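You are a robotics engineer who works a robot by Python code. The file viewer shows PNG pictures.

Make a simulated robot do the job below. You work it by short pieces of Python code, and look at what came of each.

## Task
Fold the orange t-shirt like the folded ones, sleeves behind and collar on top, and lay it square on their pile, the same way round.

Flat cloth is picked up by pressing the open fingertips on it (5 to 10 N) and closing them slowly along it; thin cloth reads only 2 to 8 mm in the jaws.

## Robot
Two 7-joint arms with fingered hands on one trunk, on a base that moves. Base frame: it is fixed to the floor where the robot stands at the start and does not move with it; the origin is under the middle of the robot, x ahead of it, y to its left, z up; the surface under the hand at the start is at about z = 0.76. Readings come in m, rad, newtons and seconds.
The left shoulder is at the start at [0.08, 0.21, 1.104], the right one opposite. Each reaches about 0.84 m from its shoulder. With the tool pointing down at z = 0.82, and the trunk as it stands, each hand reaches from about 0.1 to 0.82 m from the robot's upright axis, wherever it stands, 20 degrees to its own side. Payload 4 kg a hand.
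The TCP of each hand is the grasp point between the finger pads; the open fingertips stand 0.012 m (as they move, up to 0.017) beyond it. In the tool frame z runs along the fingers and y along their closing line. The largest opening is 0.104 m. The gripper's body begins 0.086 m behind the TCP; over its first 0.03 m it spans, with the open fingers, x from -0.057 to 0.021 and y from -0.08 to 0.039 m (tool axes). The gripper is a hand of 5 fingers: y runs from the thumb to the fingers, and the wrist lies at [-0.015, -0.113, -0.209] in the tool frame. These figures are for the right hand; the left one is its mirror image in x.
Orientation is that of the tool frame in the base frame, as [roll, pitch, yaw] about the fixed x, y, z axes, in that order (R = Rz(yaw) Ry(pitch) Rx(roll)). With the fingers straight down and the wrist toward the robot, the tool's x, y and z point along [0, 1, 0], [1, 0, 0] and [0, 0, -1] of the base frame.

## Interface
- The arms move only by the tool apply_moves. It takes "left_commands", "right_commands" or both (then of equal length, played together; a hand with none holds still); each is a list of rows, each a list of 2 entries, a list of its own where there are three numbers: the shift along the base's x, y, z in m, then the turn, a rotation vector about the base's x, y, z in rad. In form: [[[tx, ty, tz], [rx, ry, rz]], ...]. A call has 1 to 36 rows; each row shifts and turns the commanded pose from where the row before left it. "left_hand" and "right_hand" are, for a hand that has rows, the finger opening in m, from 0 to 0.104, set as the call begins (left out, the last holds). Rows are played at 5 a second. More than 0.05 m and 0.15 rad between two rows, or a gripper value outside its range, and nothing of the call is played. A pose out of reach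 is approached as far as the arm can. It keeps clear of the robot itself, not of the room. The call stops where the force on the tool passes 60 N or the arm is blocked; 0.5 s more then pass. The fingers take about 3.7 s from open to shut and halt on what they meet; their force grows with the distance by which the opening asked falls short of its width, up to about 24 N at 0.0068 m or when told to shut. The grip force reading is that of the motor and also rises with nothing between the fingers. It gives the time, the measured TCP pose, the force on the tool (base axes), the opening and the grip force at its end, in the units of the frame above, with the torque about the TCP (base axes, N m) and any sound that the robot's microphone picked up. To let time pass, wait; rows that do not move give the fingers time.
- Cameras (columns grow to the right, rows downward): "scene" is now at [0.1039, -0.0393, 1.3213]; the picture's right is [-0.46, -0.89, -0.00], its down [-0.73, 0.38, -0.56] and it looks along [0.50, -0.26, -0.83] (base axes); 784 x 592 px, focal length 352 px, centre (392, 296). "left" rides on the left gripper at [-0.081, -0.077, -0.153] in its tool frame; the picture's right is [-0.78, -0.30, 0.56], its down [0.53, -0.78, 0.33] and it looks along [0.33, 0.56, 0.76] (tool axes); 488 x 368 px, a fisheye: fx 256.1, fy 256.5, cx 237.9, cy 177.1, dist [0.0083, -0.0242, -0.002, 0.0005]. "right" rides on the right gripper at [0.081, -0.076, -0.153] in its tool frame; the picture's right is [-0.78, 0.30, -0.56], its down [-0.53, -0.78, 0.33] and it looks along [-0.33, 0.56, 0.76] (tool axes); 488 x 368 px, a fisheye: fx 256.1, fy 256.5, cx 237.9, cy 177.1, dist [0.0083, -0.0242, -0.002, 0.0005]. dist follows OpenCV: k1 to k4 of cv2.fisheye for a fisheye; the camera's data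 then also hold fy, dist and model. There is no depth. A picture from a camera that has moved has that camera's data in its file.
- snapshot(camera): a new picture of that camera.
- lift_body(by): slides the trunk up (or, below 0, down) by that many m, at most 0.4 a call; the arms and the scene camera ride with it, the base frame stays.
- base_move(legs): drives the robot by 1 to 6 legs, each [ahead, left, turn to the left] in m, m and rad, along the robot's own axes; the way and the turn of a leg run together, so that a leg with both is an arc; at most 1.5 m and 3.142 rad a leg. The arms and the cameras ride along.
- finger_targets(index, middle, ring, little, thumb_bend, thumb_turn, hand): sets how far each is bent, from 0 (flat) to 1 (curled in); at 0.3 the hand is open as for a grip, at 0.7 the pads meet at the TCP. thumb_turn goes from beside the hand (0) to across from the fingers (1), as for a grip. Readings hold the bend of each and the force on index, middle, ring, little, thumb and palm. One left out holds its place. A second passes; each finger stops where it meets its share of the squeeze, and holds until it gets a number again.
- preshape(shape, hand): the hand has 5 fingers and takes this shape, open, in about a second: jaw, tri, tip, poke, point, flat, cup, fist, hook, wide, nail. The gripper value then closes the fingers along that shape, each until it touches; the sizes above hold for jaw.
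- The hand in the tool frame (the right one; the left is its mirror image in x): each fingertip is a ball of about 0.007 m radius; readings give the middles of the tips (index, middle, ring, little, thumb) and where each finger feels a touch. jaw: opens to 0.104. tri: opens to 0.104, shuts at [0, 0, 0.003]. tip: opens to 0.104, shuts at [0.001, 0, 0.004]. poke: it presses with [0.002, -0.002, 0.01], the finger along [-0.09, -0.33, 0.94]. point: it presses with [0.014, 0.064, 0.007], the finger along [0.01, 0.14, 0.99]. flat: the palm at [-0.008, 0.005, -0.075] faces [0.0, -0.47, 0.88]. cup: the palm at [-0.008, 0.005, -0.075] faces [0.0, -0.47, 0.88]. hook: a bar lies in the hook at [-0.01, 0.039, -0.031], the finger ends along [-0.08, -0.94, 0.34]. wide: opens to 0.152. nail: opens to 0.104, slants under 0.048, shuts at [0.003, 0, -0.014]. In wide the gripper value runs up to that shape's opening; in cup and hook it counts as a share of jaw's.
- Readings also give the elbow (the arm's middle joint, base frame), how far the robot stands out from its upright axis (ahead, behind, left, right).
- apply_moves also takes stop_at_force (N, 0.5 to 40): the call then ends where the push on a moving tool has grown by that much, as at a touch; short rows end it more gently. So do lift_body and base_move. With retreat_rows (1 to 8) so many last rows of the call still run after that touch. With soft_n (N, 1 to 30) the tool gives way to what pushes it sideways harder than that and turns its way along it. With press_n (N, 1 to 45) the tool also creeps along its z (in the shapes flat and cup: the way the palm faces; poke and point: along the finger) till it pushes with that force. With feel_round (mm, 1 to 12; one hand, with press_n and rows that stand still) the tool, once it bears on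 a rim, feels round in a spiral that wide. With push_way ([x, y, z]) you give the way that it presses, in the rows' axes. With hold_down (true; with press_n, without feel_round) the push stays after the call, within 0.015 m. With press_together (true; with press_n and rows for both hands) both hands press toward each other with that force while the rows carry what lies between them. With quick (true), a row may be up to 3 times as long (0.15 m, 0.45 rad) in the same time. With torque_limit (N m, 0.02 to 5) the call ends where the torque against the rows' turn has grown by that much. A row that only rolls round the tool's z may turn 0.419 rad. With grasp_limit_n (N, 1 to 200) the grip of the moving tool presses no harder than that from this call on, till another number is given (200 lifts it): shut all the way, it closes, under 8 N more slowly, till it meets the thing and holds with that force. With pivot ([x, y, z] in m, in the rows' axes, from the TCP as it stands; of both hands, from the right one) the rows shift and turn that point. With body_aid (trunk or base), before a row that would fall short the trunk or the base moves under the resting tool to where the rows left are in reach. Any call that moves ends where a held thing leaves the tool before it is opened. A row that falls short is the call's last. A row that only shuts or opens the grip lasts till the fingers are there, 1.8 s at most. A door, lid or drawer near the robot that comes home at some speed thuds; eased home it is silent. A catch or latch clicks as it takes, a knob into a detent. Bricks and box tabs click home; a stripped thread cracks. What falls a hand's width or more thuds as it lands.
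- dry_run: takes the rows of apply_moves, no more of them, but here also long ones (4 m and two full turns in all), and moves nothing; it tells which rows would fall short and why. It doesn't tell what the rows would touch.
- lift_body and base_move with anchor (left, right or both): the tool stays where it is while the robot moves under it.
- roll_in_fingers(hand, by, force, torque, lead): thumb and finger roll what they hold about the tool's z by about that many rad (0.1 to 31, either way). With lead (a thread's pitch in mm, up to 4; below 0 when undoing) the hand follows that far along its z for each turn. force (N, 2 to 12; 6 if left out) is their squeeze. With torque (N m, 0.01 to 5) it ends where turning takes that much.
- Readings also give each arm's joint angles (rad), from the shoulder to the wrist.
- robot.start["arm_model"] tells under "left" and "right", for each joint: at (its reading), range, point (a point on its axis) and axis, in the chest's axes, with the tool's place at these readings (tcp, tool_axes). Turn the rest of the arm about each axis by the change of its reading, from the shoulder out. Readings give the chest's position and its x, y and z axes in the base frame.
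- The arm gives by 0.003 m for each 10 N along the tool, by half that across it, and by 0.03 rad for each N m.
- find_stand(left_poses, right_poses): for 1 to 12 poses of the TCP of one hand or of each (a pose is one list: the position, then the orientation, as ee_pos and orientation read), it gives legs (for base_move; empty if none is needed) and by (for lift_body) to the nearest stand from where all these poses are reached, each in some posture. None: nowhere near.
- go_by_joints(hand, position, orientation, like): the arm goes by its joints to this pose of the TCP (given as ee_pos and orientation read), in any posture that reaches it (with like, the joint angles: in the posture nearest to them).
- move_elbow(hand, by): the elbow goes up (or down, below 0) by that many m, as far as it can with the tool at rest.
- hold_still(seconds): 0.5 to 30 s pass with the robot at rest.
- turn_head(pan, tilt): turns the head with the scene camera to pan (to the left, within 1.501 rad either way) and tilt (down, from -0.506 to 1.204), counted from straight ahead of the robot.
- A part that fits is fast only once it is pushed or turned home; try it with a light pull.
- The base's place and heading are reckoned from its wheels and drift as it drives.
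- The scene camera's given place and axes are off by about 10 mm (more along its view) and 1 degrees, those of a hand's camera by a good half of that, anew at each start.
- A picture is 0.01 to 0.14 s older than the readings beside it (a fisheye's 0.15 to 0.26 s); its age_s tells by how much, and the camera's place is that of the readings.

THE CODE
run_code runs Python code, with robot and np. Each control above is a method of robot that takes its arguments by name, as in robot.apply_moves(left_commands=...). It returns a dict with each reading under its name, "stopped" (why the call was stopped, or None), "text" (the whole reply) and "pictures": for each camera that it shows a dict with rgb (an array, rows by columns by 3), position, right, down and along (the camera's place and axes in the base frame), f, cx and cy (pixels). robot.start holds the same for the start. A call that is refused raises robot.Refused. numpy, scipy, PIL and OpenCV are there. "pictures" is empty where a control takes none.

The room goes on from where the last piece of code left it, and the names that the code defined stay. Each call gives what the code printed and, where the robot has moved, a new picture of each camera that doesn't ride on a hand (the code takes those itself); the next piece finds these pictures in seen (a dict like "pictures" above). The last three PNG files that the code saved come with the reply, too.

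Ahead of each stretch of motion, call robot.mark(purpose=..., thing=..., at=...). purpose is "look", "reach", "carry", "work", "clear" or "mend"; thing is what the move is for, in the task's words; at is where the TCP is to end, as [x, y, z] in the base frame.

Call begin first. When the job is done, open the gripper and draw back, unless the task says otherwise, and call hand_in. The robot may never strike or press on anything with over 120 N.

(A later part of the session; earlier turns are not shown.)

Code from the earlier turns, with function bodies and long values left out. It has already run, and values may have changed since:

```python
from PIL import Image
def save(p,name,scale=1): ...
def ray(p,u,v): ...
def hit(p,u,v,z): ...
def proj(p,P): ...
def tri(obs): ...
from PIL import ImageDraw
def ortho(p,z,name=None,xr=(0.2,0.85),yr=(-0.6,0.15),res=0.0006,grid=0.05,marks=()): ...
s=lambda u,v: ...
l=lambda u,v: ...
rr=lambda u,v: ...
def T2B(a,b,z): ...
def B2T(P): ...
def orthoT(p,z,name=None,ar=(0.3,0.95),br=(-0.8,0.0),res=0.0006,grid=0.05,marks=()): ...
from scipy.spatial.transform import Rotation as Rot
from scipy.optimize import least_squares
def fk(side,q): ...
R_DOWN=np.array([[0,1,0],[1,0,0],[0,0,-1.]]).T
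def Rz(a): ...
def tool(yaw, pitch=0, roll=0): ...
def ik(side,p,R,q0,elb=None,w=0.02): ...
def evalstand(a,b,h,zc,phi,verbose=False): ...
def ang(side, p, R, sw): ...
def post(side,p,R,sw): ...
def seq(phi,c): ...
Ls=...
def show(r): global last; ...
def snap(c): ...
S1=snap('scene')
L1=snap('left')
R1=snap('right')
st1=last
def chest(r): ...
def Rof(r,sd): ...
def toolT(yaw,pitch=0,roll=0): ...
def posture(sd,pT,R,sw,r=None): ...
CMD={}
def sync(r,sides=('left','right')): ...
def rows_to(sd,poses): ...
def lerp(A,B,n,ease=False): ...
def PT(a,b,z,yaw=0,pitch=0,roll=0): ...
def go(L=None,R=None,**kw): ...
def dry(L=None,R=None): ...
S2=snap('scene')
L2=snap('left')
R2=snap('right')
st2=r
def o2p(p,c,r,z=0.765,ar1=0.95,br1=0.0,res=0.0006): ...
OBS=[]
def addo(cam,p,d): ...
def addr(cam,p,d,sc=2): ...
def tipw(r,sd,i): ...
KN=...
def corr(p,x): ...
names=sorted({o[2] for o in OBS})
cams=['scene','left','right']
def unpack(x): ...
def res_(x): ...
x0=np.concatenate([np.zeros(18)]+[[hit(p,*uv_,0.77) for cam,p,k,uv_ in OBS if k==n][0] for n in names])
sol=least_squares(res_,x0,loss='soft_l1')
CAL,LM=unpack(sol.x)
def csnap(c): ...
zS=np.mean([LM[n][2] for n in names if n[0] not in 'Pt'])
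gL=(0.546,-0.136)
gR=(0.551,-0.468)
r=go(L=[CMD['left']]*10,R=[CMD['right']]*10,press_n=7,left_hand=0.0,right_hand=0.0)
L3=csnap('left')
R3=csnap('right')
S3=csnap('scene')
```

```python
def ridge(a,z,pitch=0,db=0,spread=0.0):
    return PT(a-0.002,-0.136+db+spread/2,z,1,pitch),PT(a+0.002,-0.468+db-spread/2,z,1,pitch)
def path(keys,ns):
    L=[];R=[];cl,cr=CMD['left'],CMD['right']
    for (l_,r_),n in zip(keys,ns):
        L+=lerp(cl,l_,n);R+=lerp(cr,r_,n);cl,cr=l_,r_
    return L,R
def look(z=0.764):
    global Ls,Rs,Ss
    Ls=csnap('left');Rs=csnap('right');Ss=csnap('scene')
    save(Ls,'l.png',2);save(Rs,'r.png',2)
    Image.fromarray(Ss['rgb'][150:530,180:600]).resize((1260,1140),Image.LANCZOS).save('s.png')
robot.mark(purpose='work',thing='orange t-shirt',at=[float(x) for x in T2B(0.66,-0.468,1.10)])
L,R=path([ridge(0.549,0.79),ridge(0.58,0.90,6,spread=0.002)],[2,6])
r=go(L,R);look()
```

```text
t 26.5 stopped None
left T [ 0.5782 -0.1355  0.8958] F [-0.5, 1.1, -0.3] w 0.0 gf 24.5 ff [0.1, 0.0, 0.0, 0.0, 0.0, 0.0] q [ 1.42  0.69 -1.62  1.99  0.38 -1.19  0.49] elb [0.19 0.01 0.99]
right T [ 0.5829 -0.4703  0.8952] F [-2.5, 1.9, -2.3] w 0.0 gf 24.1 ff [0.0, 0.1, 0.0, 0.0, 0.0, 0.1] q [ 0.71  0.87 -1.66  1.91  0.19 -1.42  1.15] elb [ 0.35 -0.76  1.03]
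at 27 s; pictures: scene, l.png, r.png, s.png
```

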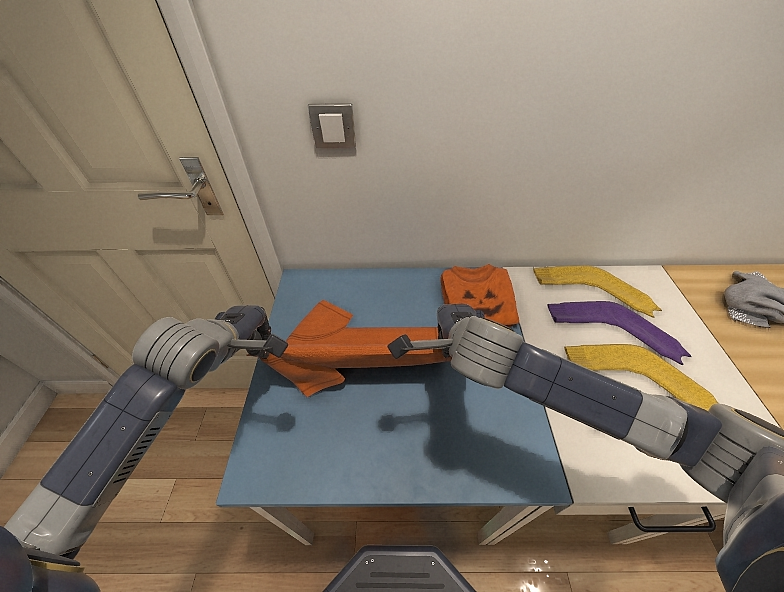

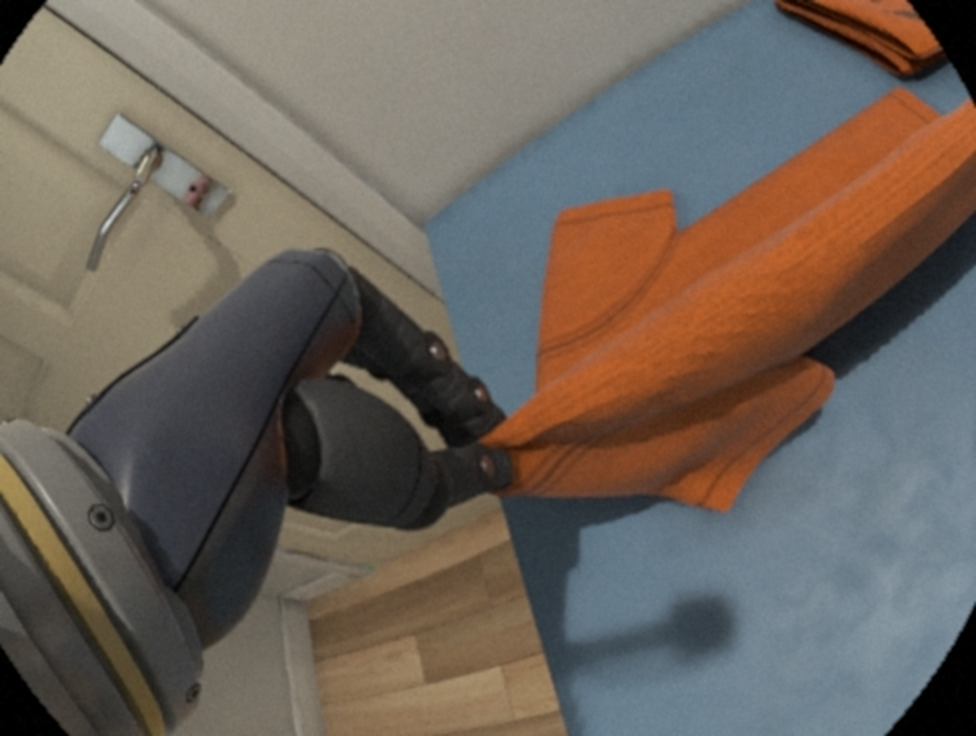

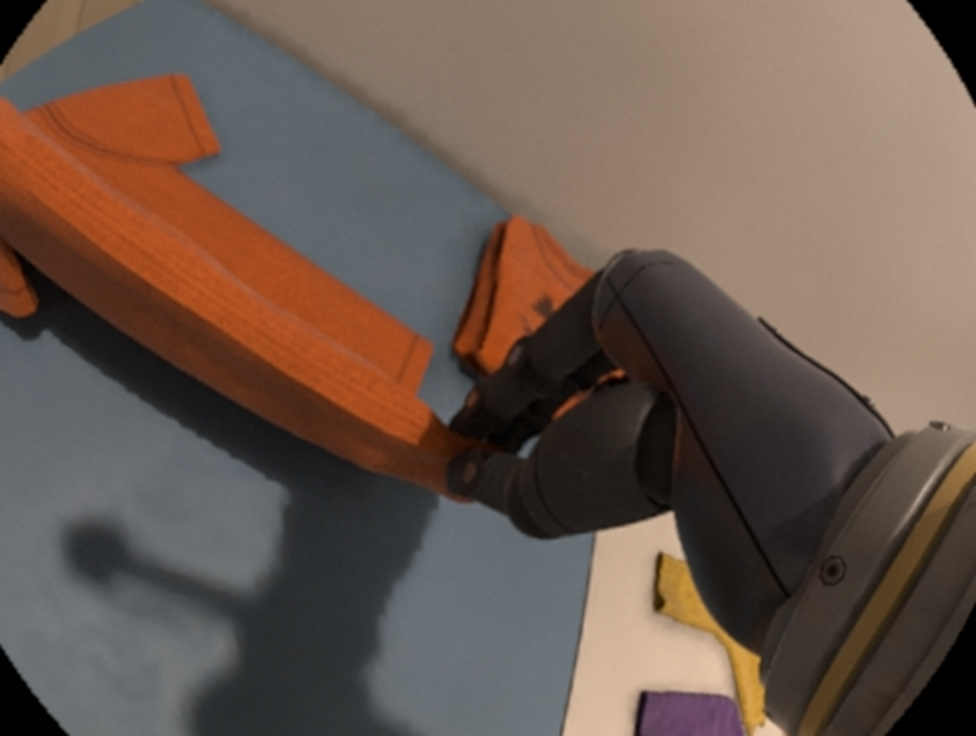

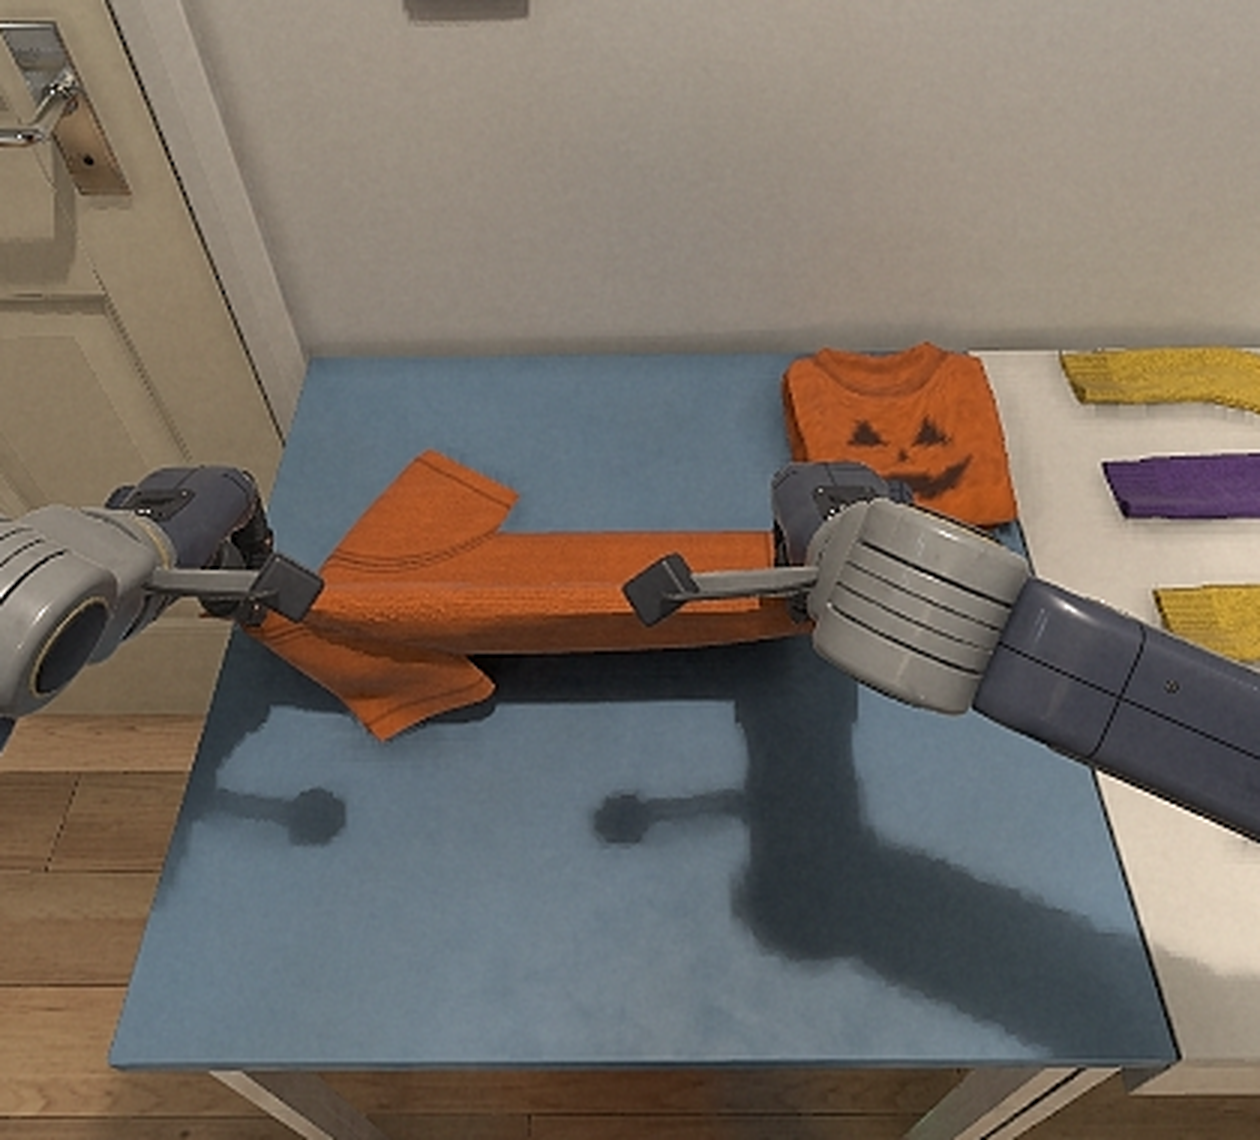

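```python
def comfort(side,p,R,base):
    a,b,h,zc=base
    pc=Rz(-h)@(np.array(p)-[a,b,zc]);Rc=Rz(-h)@R
    sg=1 if side=='left' else -1
    sh=np.array([0.0773,sg*0.21,0]);wr=pc+Rc@np.array([sg*0.015,-0.113,-0.209]);D=np.linalg.norm(wr-sh)
    if D>0.597: return (0.597-D)*1000-5,D,0
    bend=min(post(side,pc,Rc,sw)[1] for sw in (25,50,75))
    return min((0.597-D)*700,(D-0.19)*300,115-bend),D,bend
import itertools
def s1poses(phi,c):
    c=np.array(c);u=np.array([np.cos(np.radians(phi)),np.sin(np.radians(phi))]);n=np.array([u[1],-u[0]]);y=phi-90
    o=[]
    for sd,k in (('left',0.151),('right',-0.181)):
        o+=[(sd,(*(c-0.06*n+k*u),1.085),tool(y,10)),(sd,(*(c+0.09*n+k*u),0.93),tool(y,20)),(sd,(*(c-0.08*n+k*u),0.785),tool(y,30))]
    return o
def s2poses(phi,c,dl,dr):
    c=np.array(c);u=np.array([np.cos(np.radians(phi)),np.sin(np.radians(phi))]);n=np.array([u[1],-u[0]])
    return [('left',(*(c-0.065*n),0.777),tool(phi-dl,0,-5)),('right',(*(c+0.065*n),0.777),tool(phi+dr,0,5))]
def s3poses(dl,dr):
    return [('left',(0.87,-0.518,1.0),tool(0,45)@R_DOWN.T@tool(-dl)),('right',(0.87,-0.648,1.0),tool(0,45)@R_DOWN.T@tool(dr)),('left',(0.72,-0.518,0.82),tool(0,45)@R_DOWN.T@tool(-dl)),('right',(0.72,-0.648,0.82),tool(0,45)@R_DOWN.T@tool(dr))]
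def sc(ps,base): return min(comfort(sd,p,R,base)[0] for sd,p,R in ps)
out=[]
for phi in (90,75,60,45,30):
    best=[]
    for ca in (0.52,0.55,0.58,0.61):
        for cb in (-0.29,-0.33,-0.37,-0.41):
            s1=max((sc(s1poses(phi,(ca,cb)),(0.103,-0.39,0,z)),z) for z in (1.224,1.3,1.38))
            s2=max((sc(s2poses(phi,(ca,cb),30,25),(0.103,-0.39,0,z)),z) for z in (1.15,1.224,1.3))
            best.append((round(min(s1[0],s2[0])),ca,cb,round(s1[0]),s1[1],round(s2[0]),s2[1]))
    best.sort(reverse=True);print(phi,best[:4])
for z in (1.1,1.15,1.224,1.3): print(z,[np.round(comfort(sd,p,R,(0.103,-0.39,0,z)),2) for sd,p,R in s3poses(30,25)])
```

```text
90 [(2, 0.55, -0.33, 2, 1.38, 2, 1.224), (2, 0.55, -0.37, 2, 1.38, 7, 1.224), (2, 0.55, -0.41, 2, 1.38, 7, 1.224), (0, 0.58, -0.33, 9, 1.38, 0, 1.15)]
75 [(8, 0.61, -0.37, 12, 1.38, 8, 1.15), (8, 0.61, -0.41, 8, 1.38, 8, 1.15), (6, 0.61, -0.33, 9, 1.38, 6, 1.15), (6, 0.58, -0.33, 6, 1.38, 7, 1.224)]
60 [(-2, 0.61, -0.41, -2, 1.38, 23, 1.224), (-6, 0.58, -0.41, -6, 1.38, 21, 1.224), (-7, 0.61, -0.37, -7, 1.38, 20, 1.224), (-11, 0.61, -0.33, -11, 1.38, 20, 1.15)]
45 [(-20, 0.61, -0.33, -20, 1.38, 42, 1.224), (-20, 0.61, -0.37, -20, 1.38, 38, 1.224), (-20, 0.61, -0.41, -20, 1.38, 36, 1.224), (-22, 0.58, -0.29, -22, 1.38, 45, 1.224)]
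30 [(-22, 0.52, -0.37, -22, 1.38, 58, 1.3), (-22, 0.52, -0.41, -22, 1.38, 55, 1.3), (-23, 0.55, -0.41, -23, 1.38, 56, 1.3), (-24, 0.55, -0.37, -24, 1.38, 60, 1.3)]
1.1 [array([33.95,  0.55, 38.  ]), array([77.11,  0.49, 18.  ]), array([72.  ,  0.47, 43.  ]), array([61.86,  0.4 , 14.  ])]
1.15 [array([31.33,  0.55, 33.  ]), array([73.88,  0.49, 13.  ]), array([74.78,  0.49, 38.  ]), array([70.1 ,  0.42,  7.  ])]
1.224 [array([21.78,  0.57, 24.  ]), array([62.76,  0.51,  5.  ]), array([46.07,  0.53, 32.  ]), array([84.35,  0.47,  6.  ])]
1.3 [array([ 5.37,  0.59, 16.  ]), array([44.15,  0.53,  5.  ]), array([11.78,  0.58, 32.  ]), array([49.46,  0.53, 20.  ])]
at 27 s; pictures: none, as the robot has not moved
```

```python
PHI=75.0;CC=np.array([0.60,-0.37])
def ridge2(s,z,pitch=0,phi=None,c=None,half=0.1675):
    phi=PHI if phi is None else phi;c=CC if c is None else c
    u=np.array([np.cos(np.radians(phi)),np.sin(np.radians(phi))]);n=np.array([u[1],-u[0]])
    m_=c+s*n-0.015*u
    return PT(*(m_+half*u),z,phi-90,pitch),PT(*(m_-half*u),z,phi-90,pitch)
robot.mark(purpose='work',thing='orange t-shirt',at=[float(x) for x in ridge2(-0.04,1.10,10)[1][0]])
cmd_before={k:v for k,v in CMD.items()};z0=last['chest position'][2]
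r=robot.lift_body(by=0.16);show(r);sync(r)
L=lerp(CMD['left'],ridge2(-0.04,1.10,10)[0],7,True);R=lerp(CMD['right'],ridge2(-0.04,1.10,10)[1],7,True)
print(dry(L,R))
full=[ridge2(-0.04,1.10,10),ridge2(0.03,1.02,15),ridge2(0.10,0.93,20),ridge2(0.0,0.86,30),ridge2(-0.085,0.785,35)]
print(dry([x[0] for x in full],[x[1] for x in full]))
```

```text
t 29.1 stopped None
left T [ 0.5787 -0.1354  1.0548] F [-0.2, -0.1, -1.3] w 0.0 gf 24.2 ff [0.0, 0.0, 0.1, 0.0, 0.0, 0.0] q [ 1.42  0.69 -1.62  1.98  0.38 -1.18  0.5 ] elb [0.19 0.01 1.15]
right T [ 0.5827 -0.4703  1.054 ] F [-1.8, 2.6, -1.4] w 0.0 gf 24.5 ff [0.0, 0.1, 0.1, 0.0, 0.1, 0.0] q [ 0.72  0.87 -1.66  1.92  0.19 -1.42  1.15] elb [ 0.35 -0.77  1.19]
every row is in reach
left fingertips at the last pose, as now bent (base frame): [[0.64, -0.068, 1.097], [0.639, -0.055, 1.097], [0.635, -0.034, 1.1], [0.635, -0.019, 1.113], [0.624, -0.062, 1.095]]
right fingertips at the last pose, as now bent (base frame): [[0.634, -0.391, 1.097], [0.635, -0.408, 1.099], [0.628, -0.422, 1.1], [0.627, -0.439, 1.114], [0.619, -0.396, 1.096]]
every row is in reach
left fingertips at the last pose, as now bent (base frame): [[0.596, -0.067, 0.785], [0.595, -0.054, 0.784], [0.59, -0.033, 0.785], [0.584, -0.018, 0.797], [0.582, -0.061, 0.776]]
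right fingertips at the last pose, as now bent (base frame): [[0.59, -0.39, 0.785], [0.59, -0.407, 0.787], [0.583, -0.422, 0.786], [0.577, -0.438, 0.797], [0.577, -0.395, 0.777]]
at 30 s; pictures: scene
```

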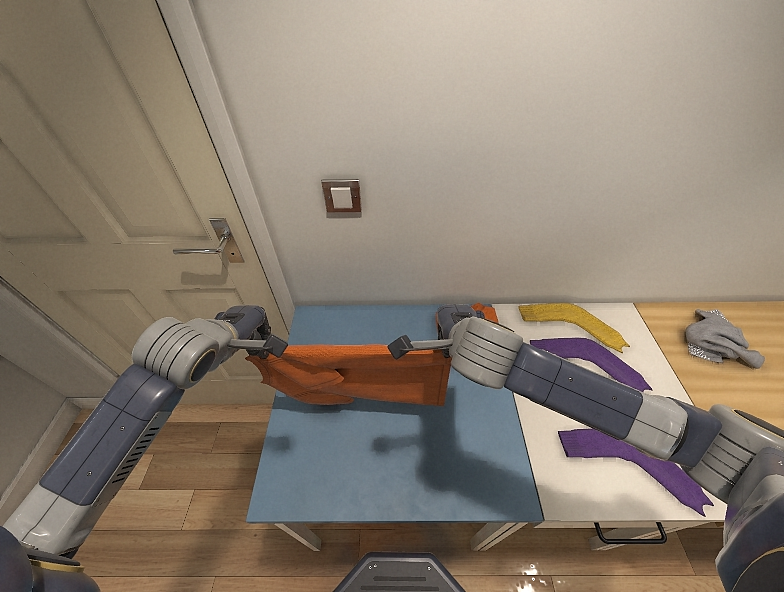

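```python
r=go(L,R)
def look(box=(230,280,560,540),sc=4):
    global Ls,Rs,Ss
    Ls=csnap('left');Rs=csnap('right');Ss=csnap('scene')
    save(Ls,'l.png',2);save(Rs,'r.png',2)
    x0,y0,x1,y1=box
    Image.fromarray(Ss['rgb'][y0:y1,x0:x1]).resize(((x1-x0)*sc,(y1-y0)*sc),Image.LANCZOS).save('s.png')
look()
```

```text
t 31.4 stopped None
left T [ 0.6001 -0.2129  1.1015] F [-0.3, 0.1, -1.1] w 0.0 gf 24.0 ff [0.0, 0.1, 0.0, 0.0, 0.0, 0.1] q [ 1.16  0.79 -1.48  2.    0.54 -1.16  0.41] elb [0.25 0.02 1.17]
right T [ 0.5134 -0.5357  1.1012] F [-0.5, 0.9, -1.4] w 0.0 gf 23.9 ff [0.0, 0.0, 0.0, 0.0, 0.0, 0.1] q [ 0.93  0.81 -1.79  2.26  0.   -1.78  1.33] elb [ 0.3  -0.79  1.18]
at 32 s; pictures: scene, l.png, r.png, s.png
```

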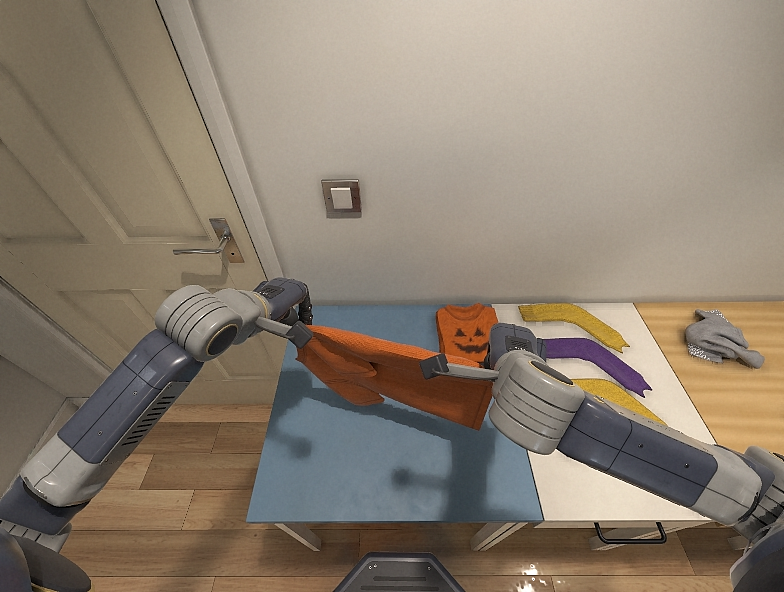

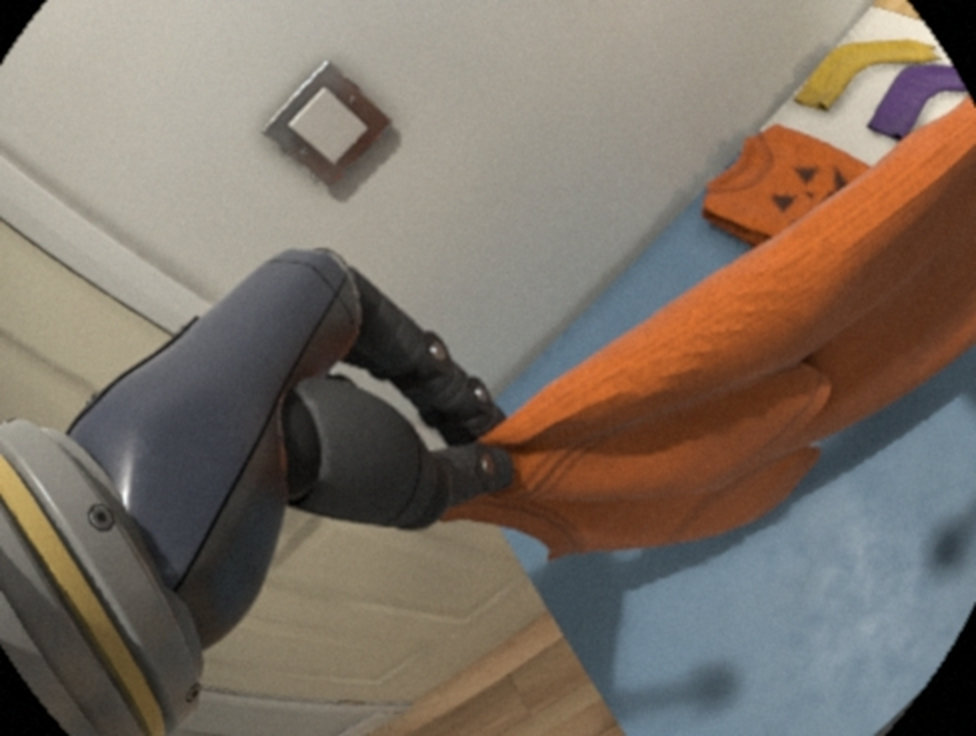

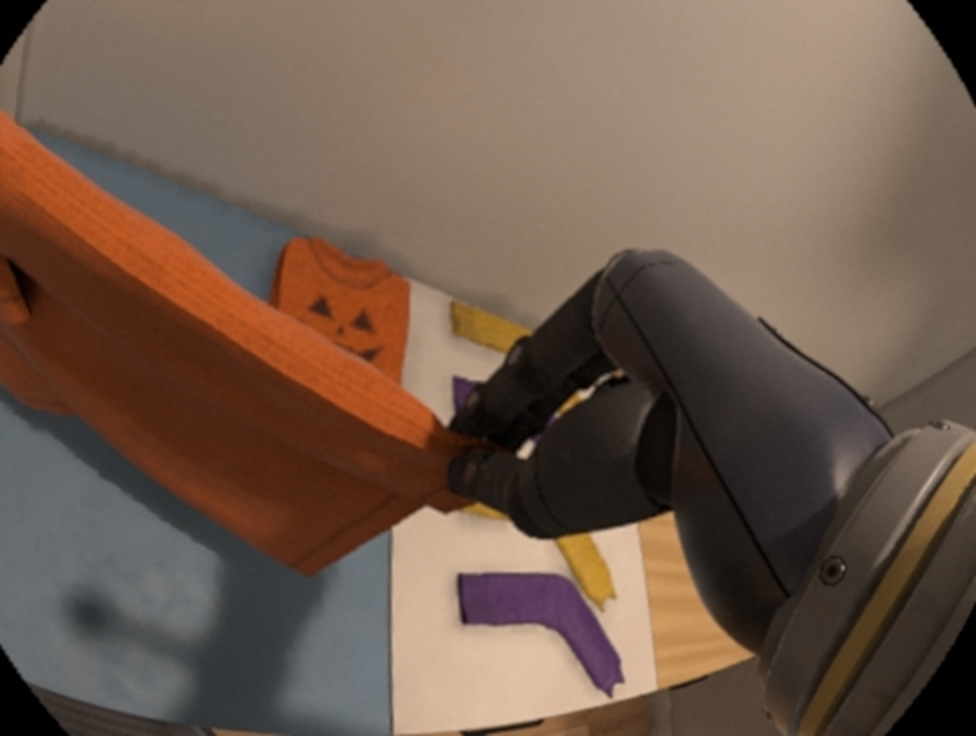

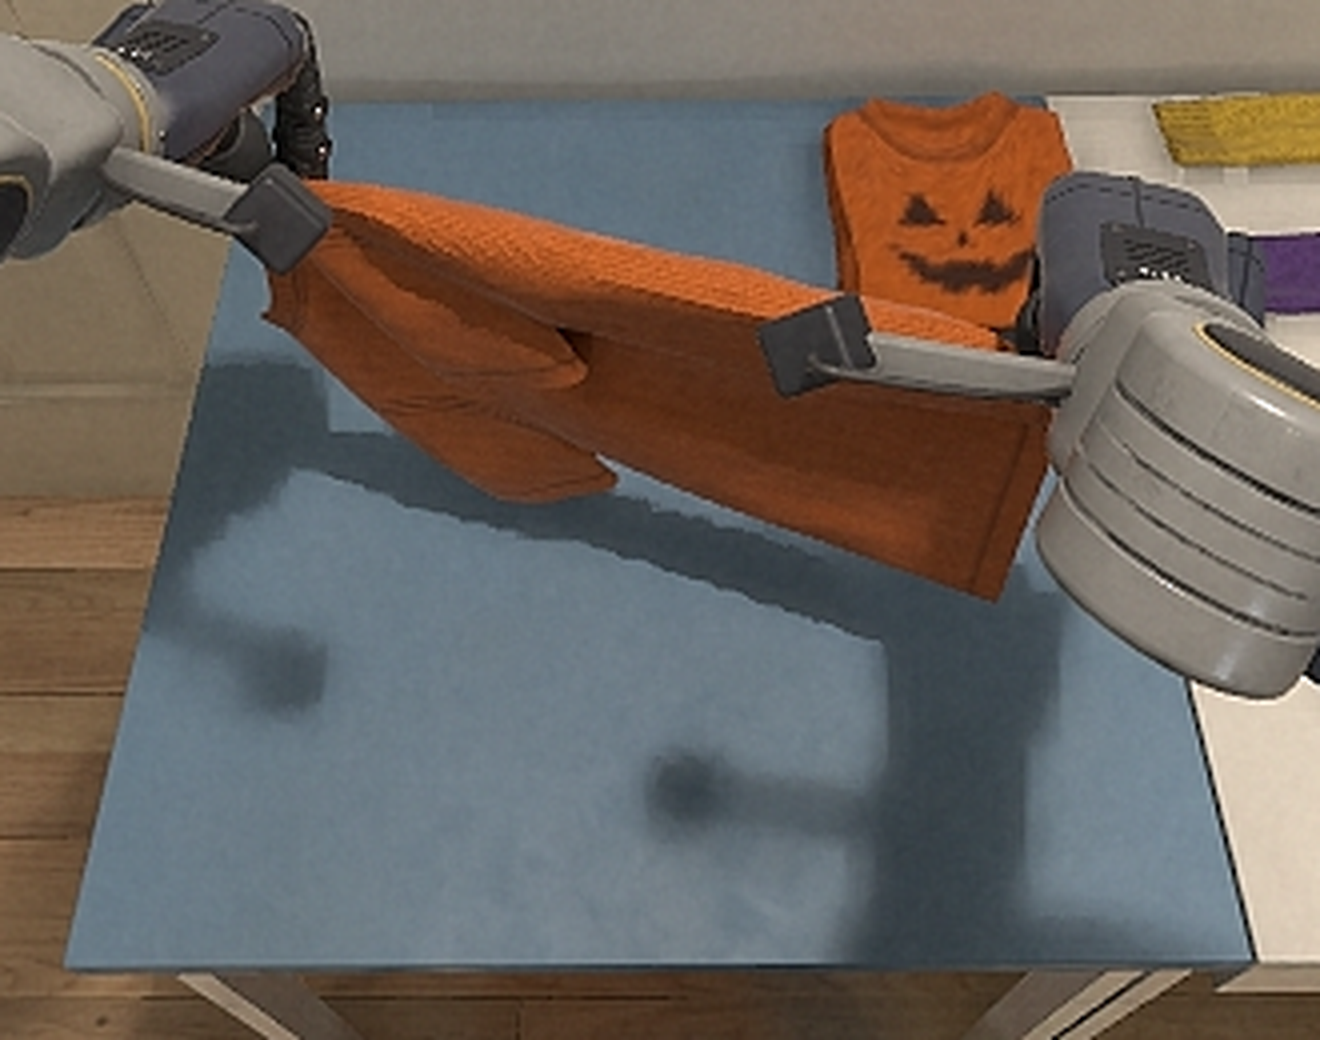

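```python
def B2S(P):
    T=B2T(P);u=np.array([np.cos(np.radians(PHI)),np.sin(np.radians(PHI))]);n=np.array([u[1],-u[0]]);d=T[:2]-CC
    return np.round([d@n,d@u,T[2]],4)
def sp(u,v,box=(230,280),sc=4): return (Ss,box[0]+(u+.5)/sc-.5,box[1]+(v+.5)/sc-.5)
lp=lambda u,v:(Ls,(u+.5)/2-.5,(v+.5)/2-.5)
rp=lambda u,v:(Rs,(u+.5)/2-.5,(v+.5)/2-.5)
for n_,o in dict(hemlow=[sp(997,603),rp(309,576)],sleeveBot=[sp(619,482),lp(821,450)],collar2=[sp(262,317),lp(550,559)],nearsleeveBot=[sp(586,375),lp(830,385),rp(24,320)],nearpit=[sp(557,328),lp(803,358),rp(5,256)]).items():
    X,e=tri(o);print(n_,B2S(X),e)
print(B2S(last['left_ee_pos']),B2S(last['right_ee_pos']))
# 2D cloth: quasi-static chain, for the main part only
from scipy.optimize import minimize
def simlay(keys,Lc=0.23,lb=0.022,mu=0.5,N=46,steps=12):
    ds=Lc/N;B=lb**3
    th=np.full(N,-np.pi/2);hist=[]
    def xy(th,p): return p+np.cumsum(np.stack([np.cos(th),np.sin(th)],1)*ds,0)
    P=[keys[0]]
    for A_,B_ in zip(keys[:-1],keys[1:]):
        n=max(1,int(np.hypot(B_[0]-A_[0],B_[1]-A_[1])/0.004))
        P+=[np.array(A_)+(np.array(B_)-np.array(A_))*(i+1)/n for i in range(n)]
    prev=xy(th,np.array(P[0][:2]));Nf=np.zeros(N);k=4e3
    for p in P:
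        p=np.array(p)
        def E(th):
            X=xy(th,p[:2]);pen=np.minimum(X[:,1],0);d=np.diff(np.concatenate([[np.radians(-90+p[2])],th]));wt=np.ones(N);wt[0]=0.2
            dx=X[:,0]-prev[:,0];sq=np.sqrt(dx*dx+1e-8)
            e=0.5*B*np.sum(wt*d*d)/ds+ds*np.sum(X[:,1]+0.5*k*pen**2+mu*Nf*sq)
            gx=ds*mu*Nf*dx/sq;gy=ds*(1+k*pen)
            cx=np.cumsum(gx[::-1])[::-1];cy=np.cumsum(gy[::-1])[::-1]
            g=ds*(-np.sin(th)*cx+np.cos(th)*cy)+B/ds*(wt*d-np.concatenate([(wt*d)[1:],[0]]))
            return e*1e4,g*1e4
        for it in range(2):
            th=minimize(E,th,jac=True,method='L-BFGS-B',options=dict(maxiter=400)).x
            X=xy(th,p[:2]);Nf=-k*np.minimum(X[:,1],0)
        prev=X;hist.append(np.vstack([p[:2],X]))
    return hist
def draw(hs,name):
    im=Image.new('RGB',(1500,600*((len(hs)+1)//2)),'white');d=ImageDraw.Draw(im)
    for j,h in enumerate(hs):
        ox=300+750*(j%2);oy=580+600*(j//2)
        for x in np.arange(-0.12,0.2,0.02): d.line([(ox+x*2000,oy),(ox+x*2000,oy-550)],fill=(225,225,225));d.text((ox+x*2000,oy+3),'%.2f'%x,fill='black')
        for X in h[::5]+[h[-1]]: d.line([(ox+x*2000,oy-y*2000) for x,y in X],fill='blue' if X is not h[-1] else 'red')
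    im.save(name)
hs=[]
for lb in (0.015,0.025):
    for keys in ([(0.01,0.25,10),(0.03,0.225,10),(0.11,0.16,20),(0.07,0.15,20),(-0.085,0.02,35)],[(0.01,0.25,10),(0.03,0.225,10),(0.11,0.15,20),(0.06,0.135,20),(-0.085,0.02,35)]):
        h=simlay(keys,lb=lb);hs.append(h);X=h[-1];print(lb,'fold at',X[:,0].max().round(3),'edge',X[-1].round(3),'top',X[:,1].max().round(3))
draw(hs,'s.png')
```

```text
hemlow [-0.0545 -0.2012  0.8836] [np.float64(0.0004), np.float64(0.0004)]
sleeveBot [-0.0253  0.0122  0.8367] [np.float64(0.0011), np.float64(0.0011)]
collar2 [-0.0452  0.1967  0.9696] [np.float64(0.0003), np.float64(0.0003)]
nearsleeveBot [-0.0501  0.0164  1.0027] [np.float64(0.0014), np.float64(0.0004), np.float64(0.0014)]
nearpit [-0.0483  0.0286  1.0401] [np.float64(0.0001), np.float64(0.0005), np.float64(0.0005)]
[-0.0405  0.1518  1.1015] [-0.0407 -0.1825  1.1012]
0.015 fold at 0.077 edge [ 0.024 -0.   ] top 0.02
0.015 fold at 0.077 edge [ 0.024 -0.   ] top 0.02
0.025 fold at 0.073 edge [ 0.024 -0.   ] top 0.022
0.025 fold at 0.073 edge [ 0.023 -0.   ] top 0.022
at 32 s; pictures: s.png
```

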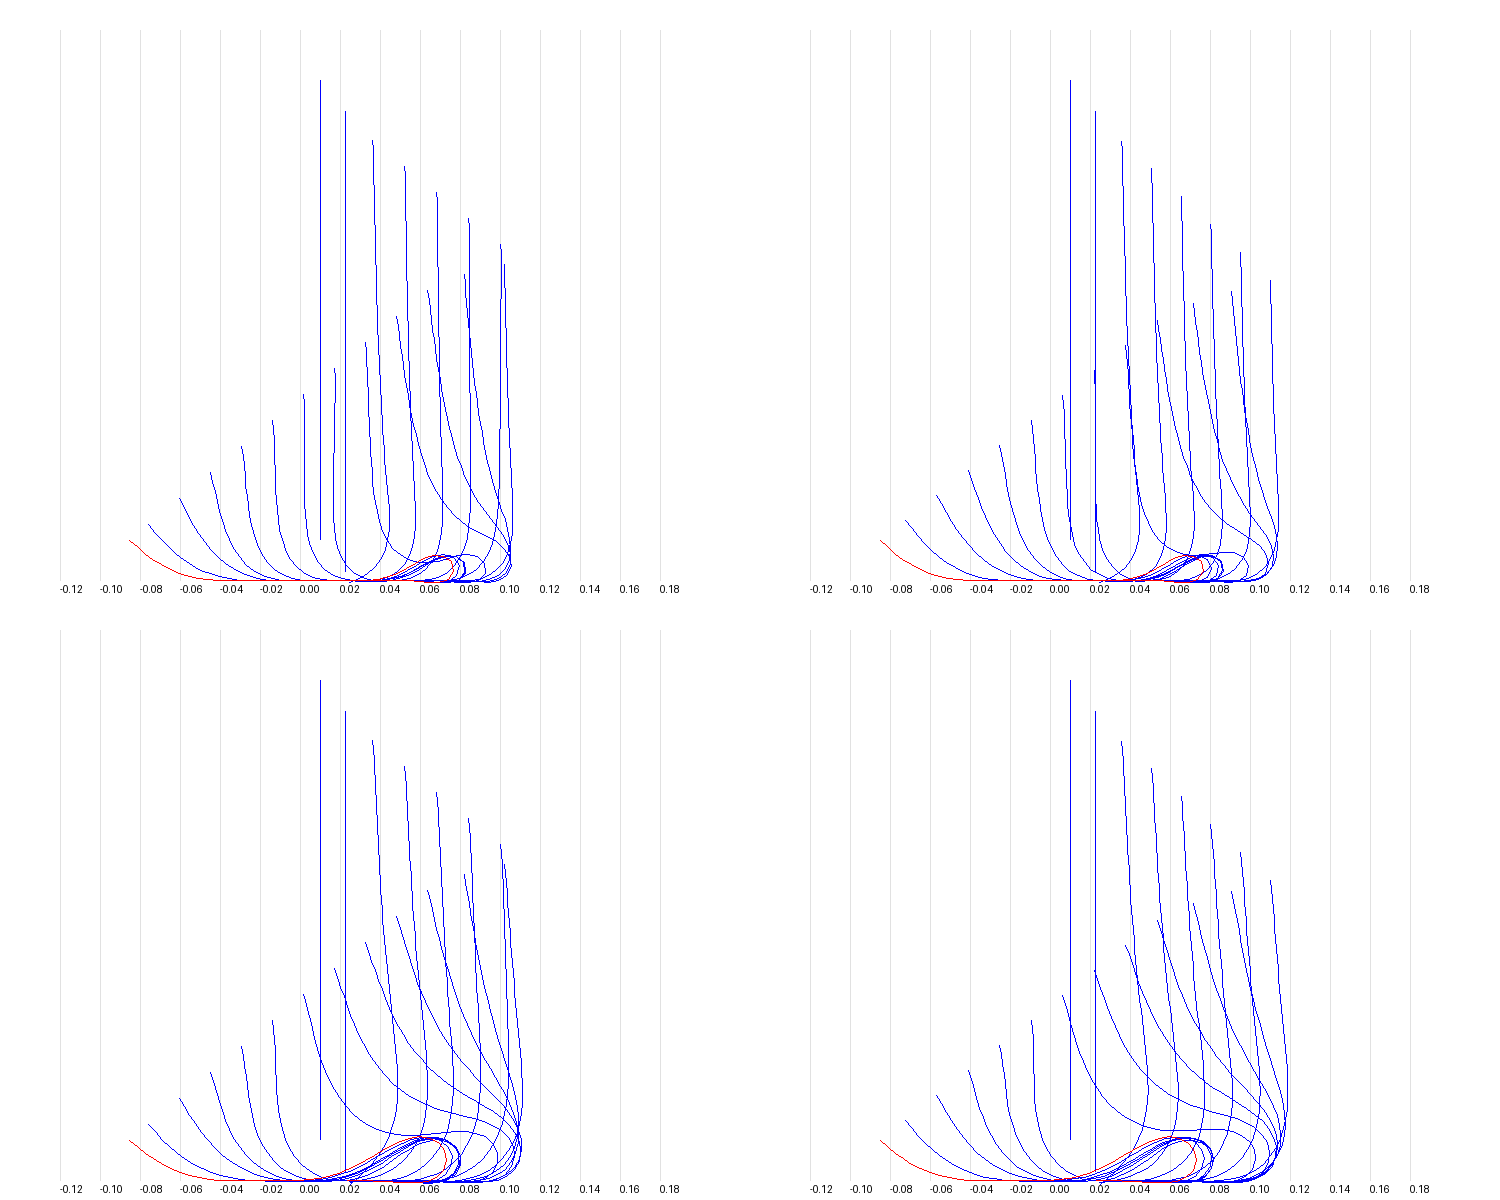

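```python
robot.mark(purpose='work',thing='orange t-shirt',at=[float(x) for x in ridge2(0.12,0.918,20)[1][0]])
L,R=path([ridge2(-0.03,1.075,11),ridge2(0.042,0.985,15),ridge2(0.12,0.918,20)],[2,6,6])
r=go(L,R);look()
```

```text
t 35.4 stopped None
left T [ 0.7544 -0.2545  0.919 ] F [0.3, 0.5, -0.7] w 0.0 gf 24.0 ff [0.1, 0.0, 0.1, 0.0, 0.0, 0.1] q [ 0.6   0.66 -1.31  1.02  0.24 -0.33  0.5 ] elb [ 0.32 -0.06  1.15]
right T [ 0.668  -0.5775  0.9187] F [-1.2, -0.3, -1.6] w 0.0 gf 24.0 ff [0.0, 0.0, 0.0, 0.1, 0.1, 0.1] q [ 0.85  0.74 -1.9   1.39 -0.35 -0.99  1.64] elb [ 0.31 -0.77  1.17]
at 36 s; pictures: scene, l.png, r.png, s.png
```

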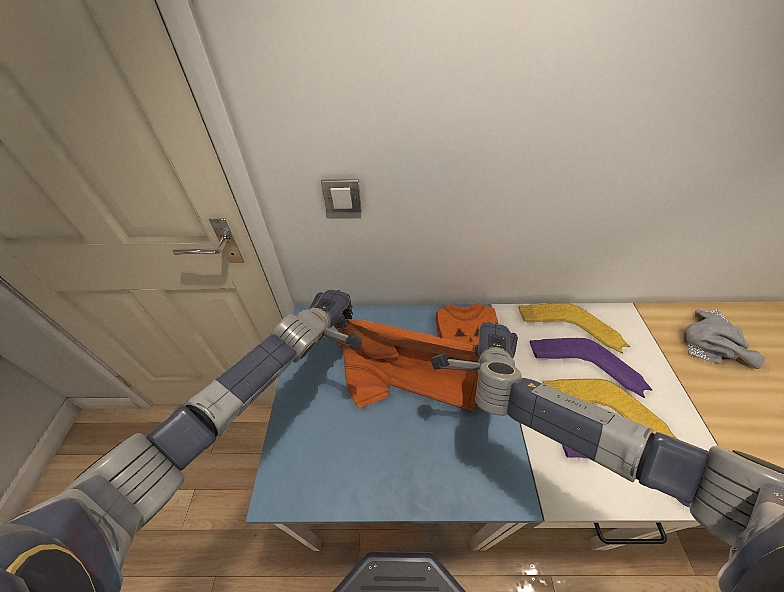

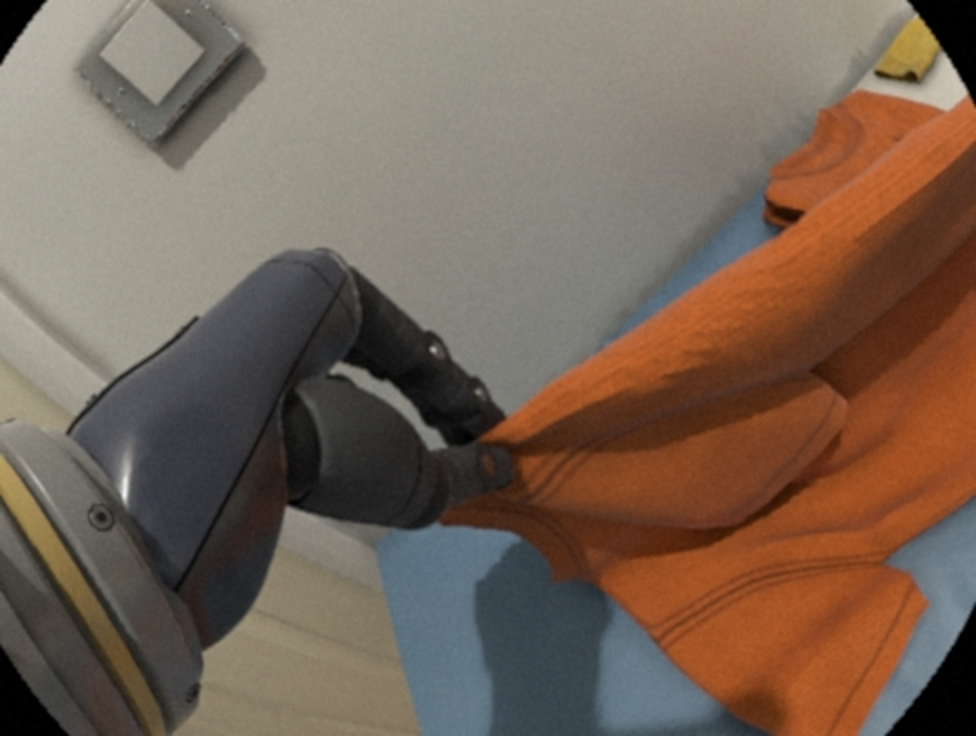

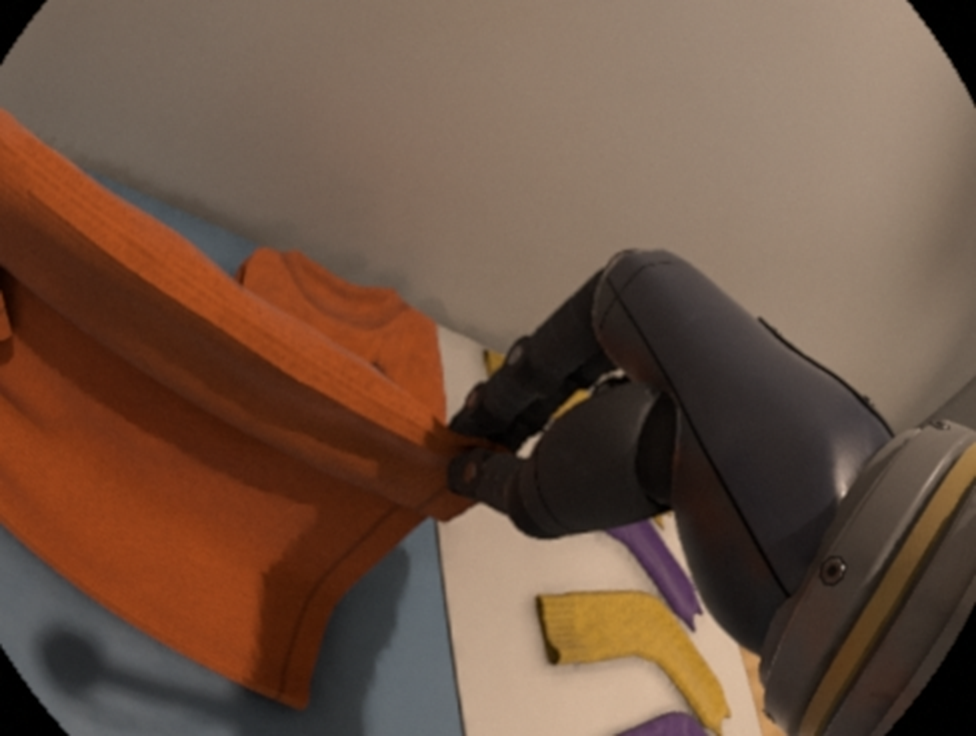

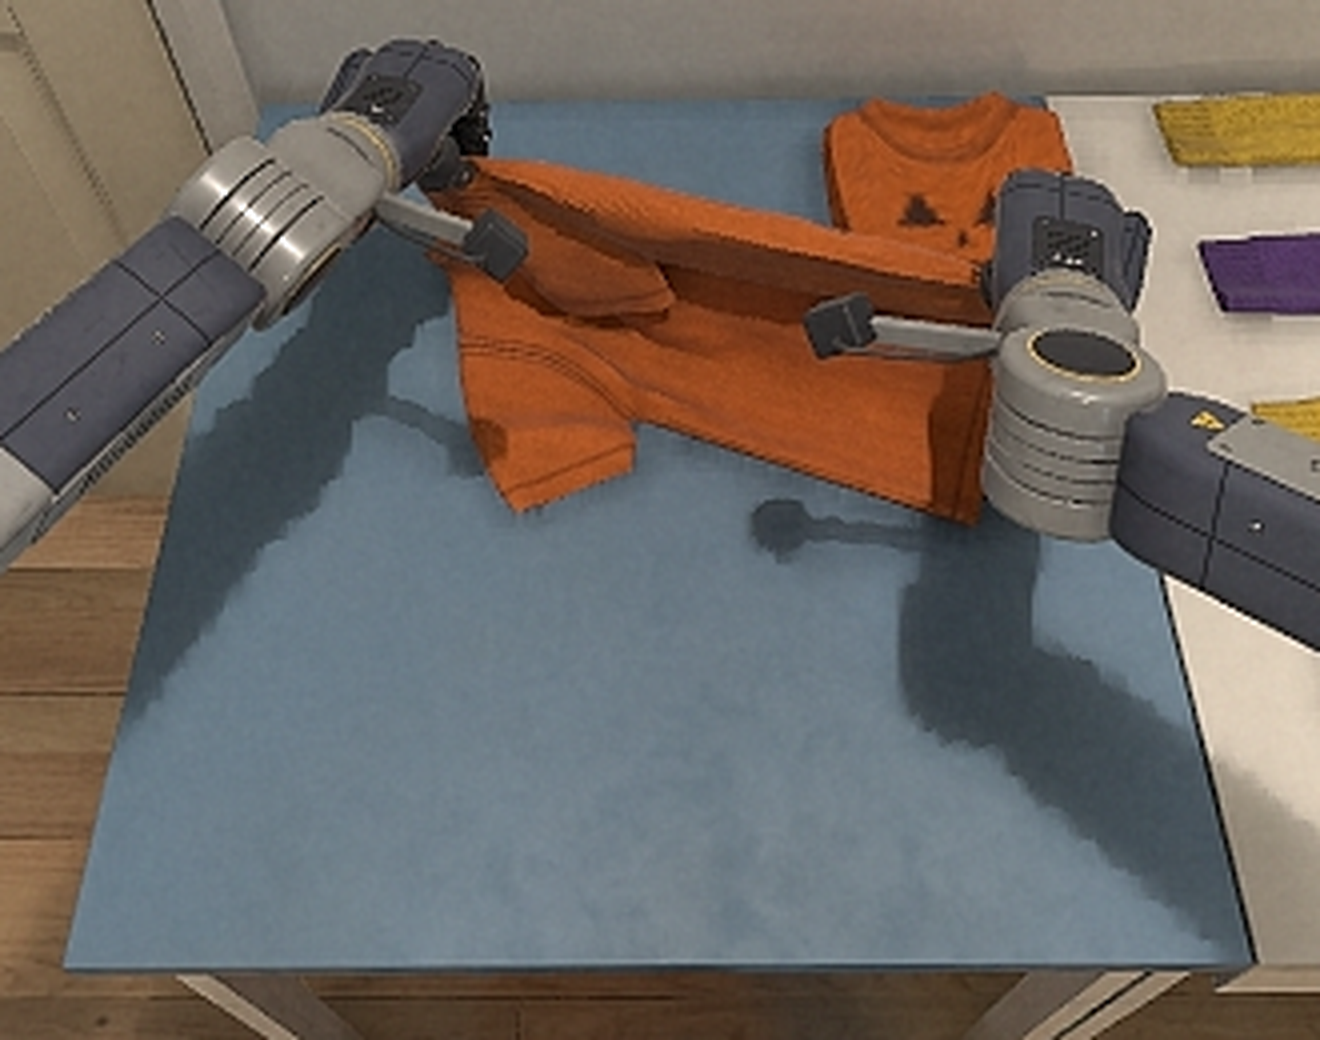

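```python
for n_,o in dict(hemlow=[sp(976,525),rp(307,710)],pit=[sp(637,421),lp(887,560)],sleeveBot=[sp(634,470),lp(928,603)],nearsleeveBot=[sp(674,300),lp(848,405)],nearpit=[sp(660,268),lp(811,371)],collar2=[sp(425,257),lp(552,583)]).items():
    X,e=tri(o);print(n_,B2S(X),e)
print('tip',B2S(hit(*sp(517,512),0.763)),'hem',B2S(hit(*sp(976,525),0.763)),'mid',B2S(hit(*sp(800,471),0.763)),'pit',B2S(hit(*sp(637,421),0.763)))
print('neartip',[B2S(hit(*lp(738,526),z)) for z in (0.77,0.78,0.79)],[B2S(hit(*sp(570,317),z)) for z in (0.77,0.78,0.79)])
hs=[]
for lb in (0.015,0.02):
    for e_ in (-0.07,-0.08):
        keys=[(0.01,0.25,10),(0.04,0.215,10),(0.12,0.155,20),(0.075,0.15,20),(e_,0.02,35)]
        h=simlay(keys,lb=lb,Lc=0.218,N=44);hs.append(h);X=h[-1];print(lb,e_,'fold at',X[:,0].max().round(3),'edge',X[-1].round(3),'top',X[:,1].max().round(3))
```

```text
hemlow [ 0.0369 -0.1973  0.7745] [np.float64(0.0014), np.float64(0.0014)]
pit [0.0539 0.0257 0.7575] [np.float64(0.0006), np.float64(0.0006)]
sleeveBot [0.0187 0.0168 0.7627] [np.float64(0.0001), np.float64(0.0001)]
nearsleeveBot [0.1118 0.0159 0.8216] [np.float64(0.0), np.float64(0.0)]
nearpit [0.1191 0.027  0.8477] [np.float64(0.0021), np.float64(0.0021)]
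collar2 [0.1239 0.2001 0.782 ] [np.float64(0.0015), np.float64(0.0015)]
tip [-0.028   0.0793  0.763 ] hem [ 0.0412 -0.1974  0.763 ] mid [ 0.0466 -0.0853  0.763 ] pit [0.0518 0.0244 0.763 ]
neartip [array([0.1122, 0.0905, 0.77  ]), array([0.1078, 0.0898, 0.78  ]), array([0.1034, 0.0891, 0.79  ])] [array([0.1104, 0.0894, 0.77  ]), array([0.1048, 0.087 , 0.78  ]), array([0.0992, 0.0846, 0.79  ])]
0.015 -0.07 fold at 0.084 edge [ 0.037 -0.   ] top 0.02
0.015 -0.08 fold at 0.079 edge [ 0.037 -0.   ] top 0.02
0.02 -0.07 fold at 0.083 edge [ 0.036 -0.   ] top 0.02
0.02 -0.08 fold at 0.078 edge [ 0.036 -0.   ] top 0.02
at 36 s; pictures: none, as the robot has not moved
```

```python
def ridge3(sL,sR,z,pitch,dt=0.0,half=0.167):
    u=np.array([np.cos(np.radians(PHI)),np.sin(np.radians(PHI))]);n=np.array([u[1],-u[0]])
    y=PHI-90-np.degrees(np.arctan2(sL-sR,2*half))
    return PT(*(CC+sL*n+(half-0.015+dt)*u),z,y,pitch),PT(*(CC+sR*n+(-half-0.015+dt)*u),z,y,pitch)
keys=[ridge3(0.078,0.070,0.908,24,0.002),ridge3(0.021,0.008,0.846,28,0.005),ridge3(-0.057,-0.073,0.789,32,0.007)]
L,R=path(keys,[4,6,8]);print(dry(L,R)[:200])
robot.mark(purpose='work',thing='orange t-shirt',at=[float(x) for x in keys[-1][1][0]])
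r=go(L,R);look()
```

```text
every row is in reach
left fingertips at the last pose, as now bent (base frame): [[0.624, -0.06, 0.789], [0.624, -0.048, 0.788], [0.62, -0.027, 0.789], [0.615, -0.011, 0.801], [0.61, -0.055, 0.781]]

t 40.1 stopped None
left T [ 0.5854 -0.2022  0.7901] F [0.1, 0.5, -2.0] w 0.0 gf 24.4 ff [0.1, 0.1, 0.0, 0.0, 0.0, 0.1] q [ 1.56  0.31 -2.    0.9   0.06  0.41  0.26] elb [ 0.17 -0.08  1.1 ]
right T [ 0.4839 -0.52    0.7907] F [1.0, -1.9, 1.1] w 0.0 gf 24.0 ff [0.1, 0.1, 0.1, 0.0, 0.1, 0.0] q [ 0.97  0.31 -2.48  1.03 -0.98 -1.38  2.33] elb [ 0.24 -0.69  1.1 ]
at 42 s; pictures: scene, l.png, r.png, s.png
```

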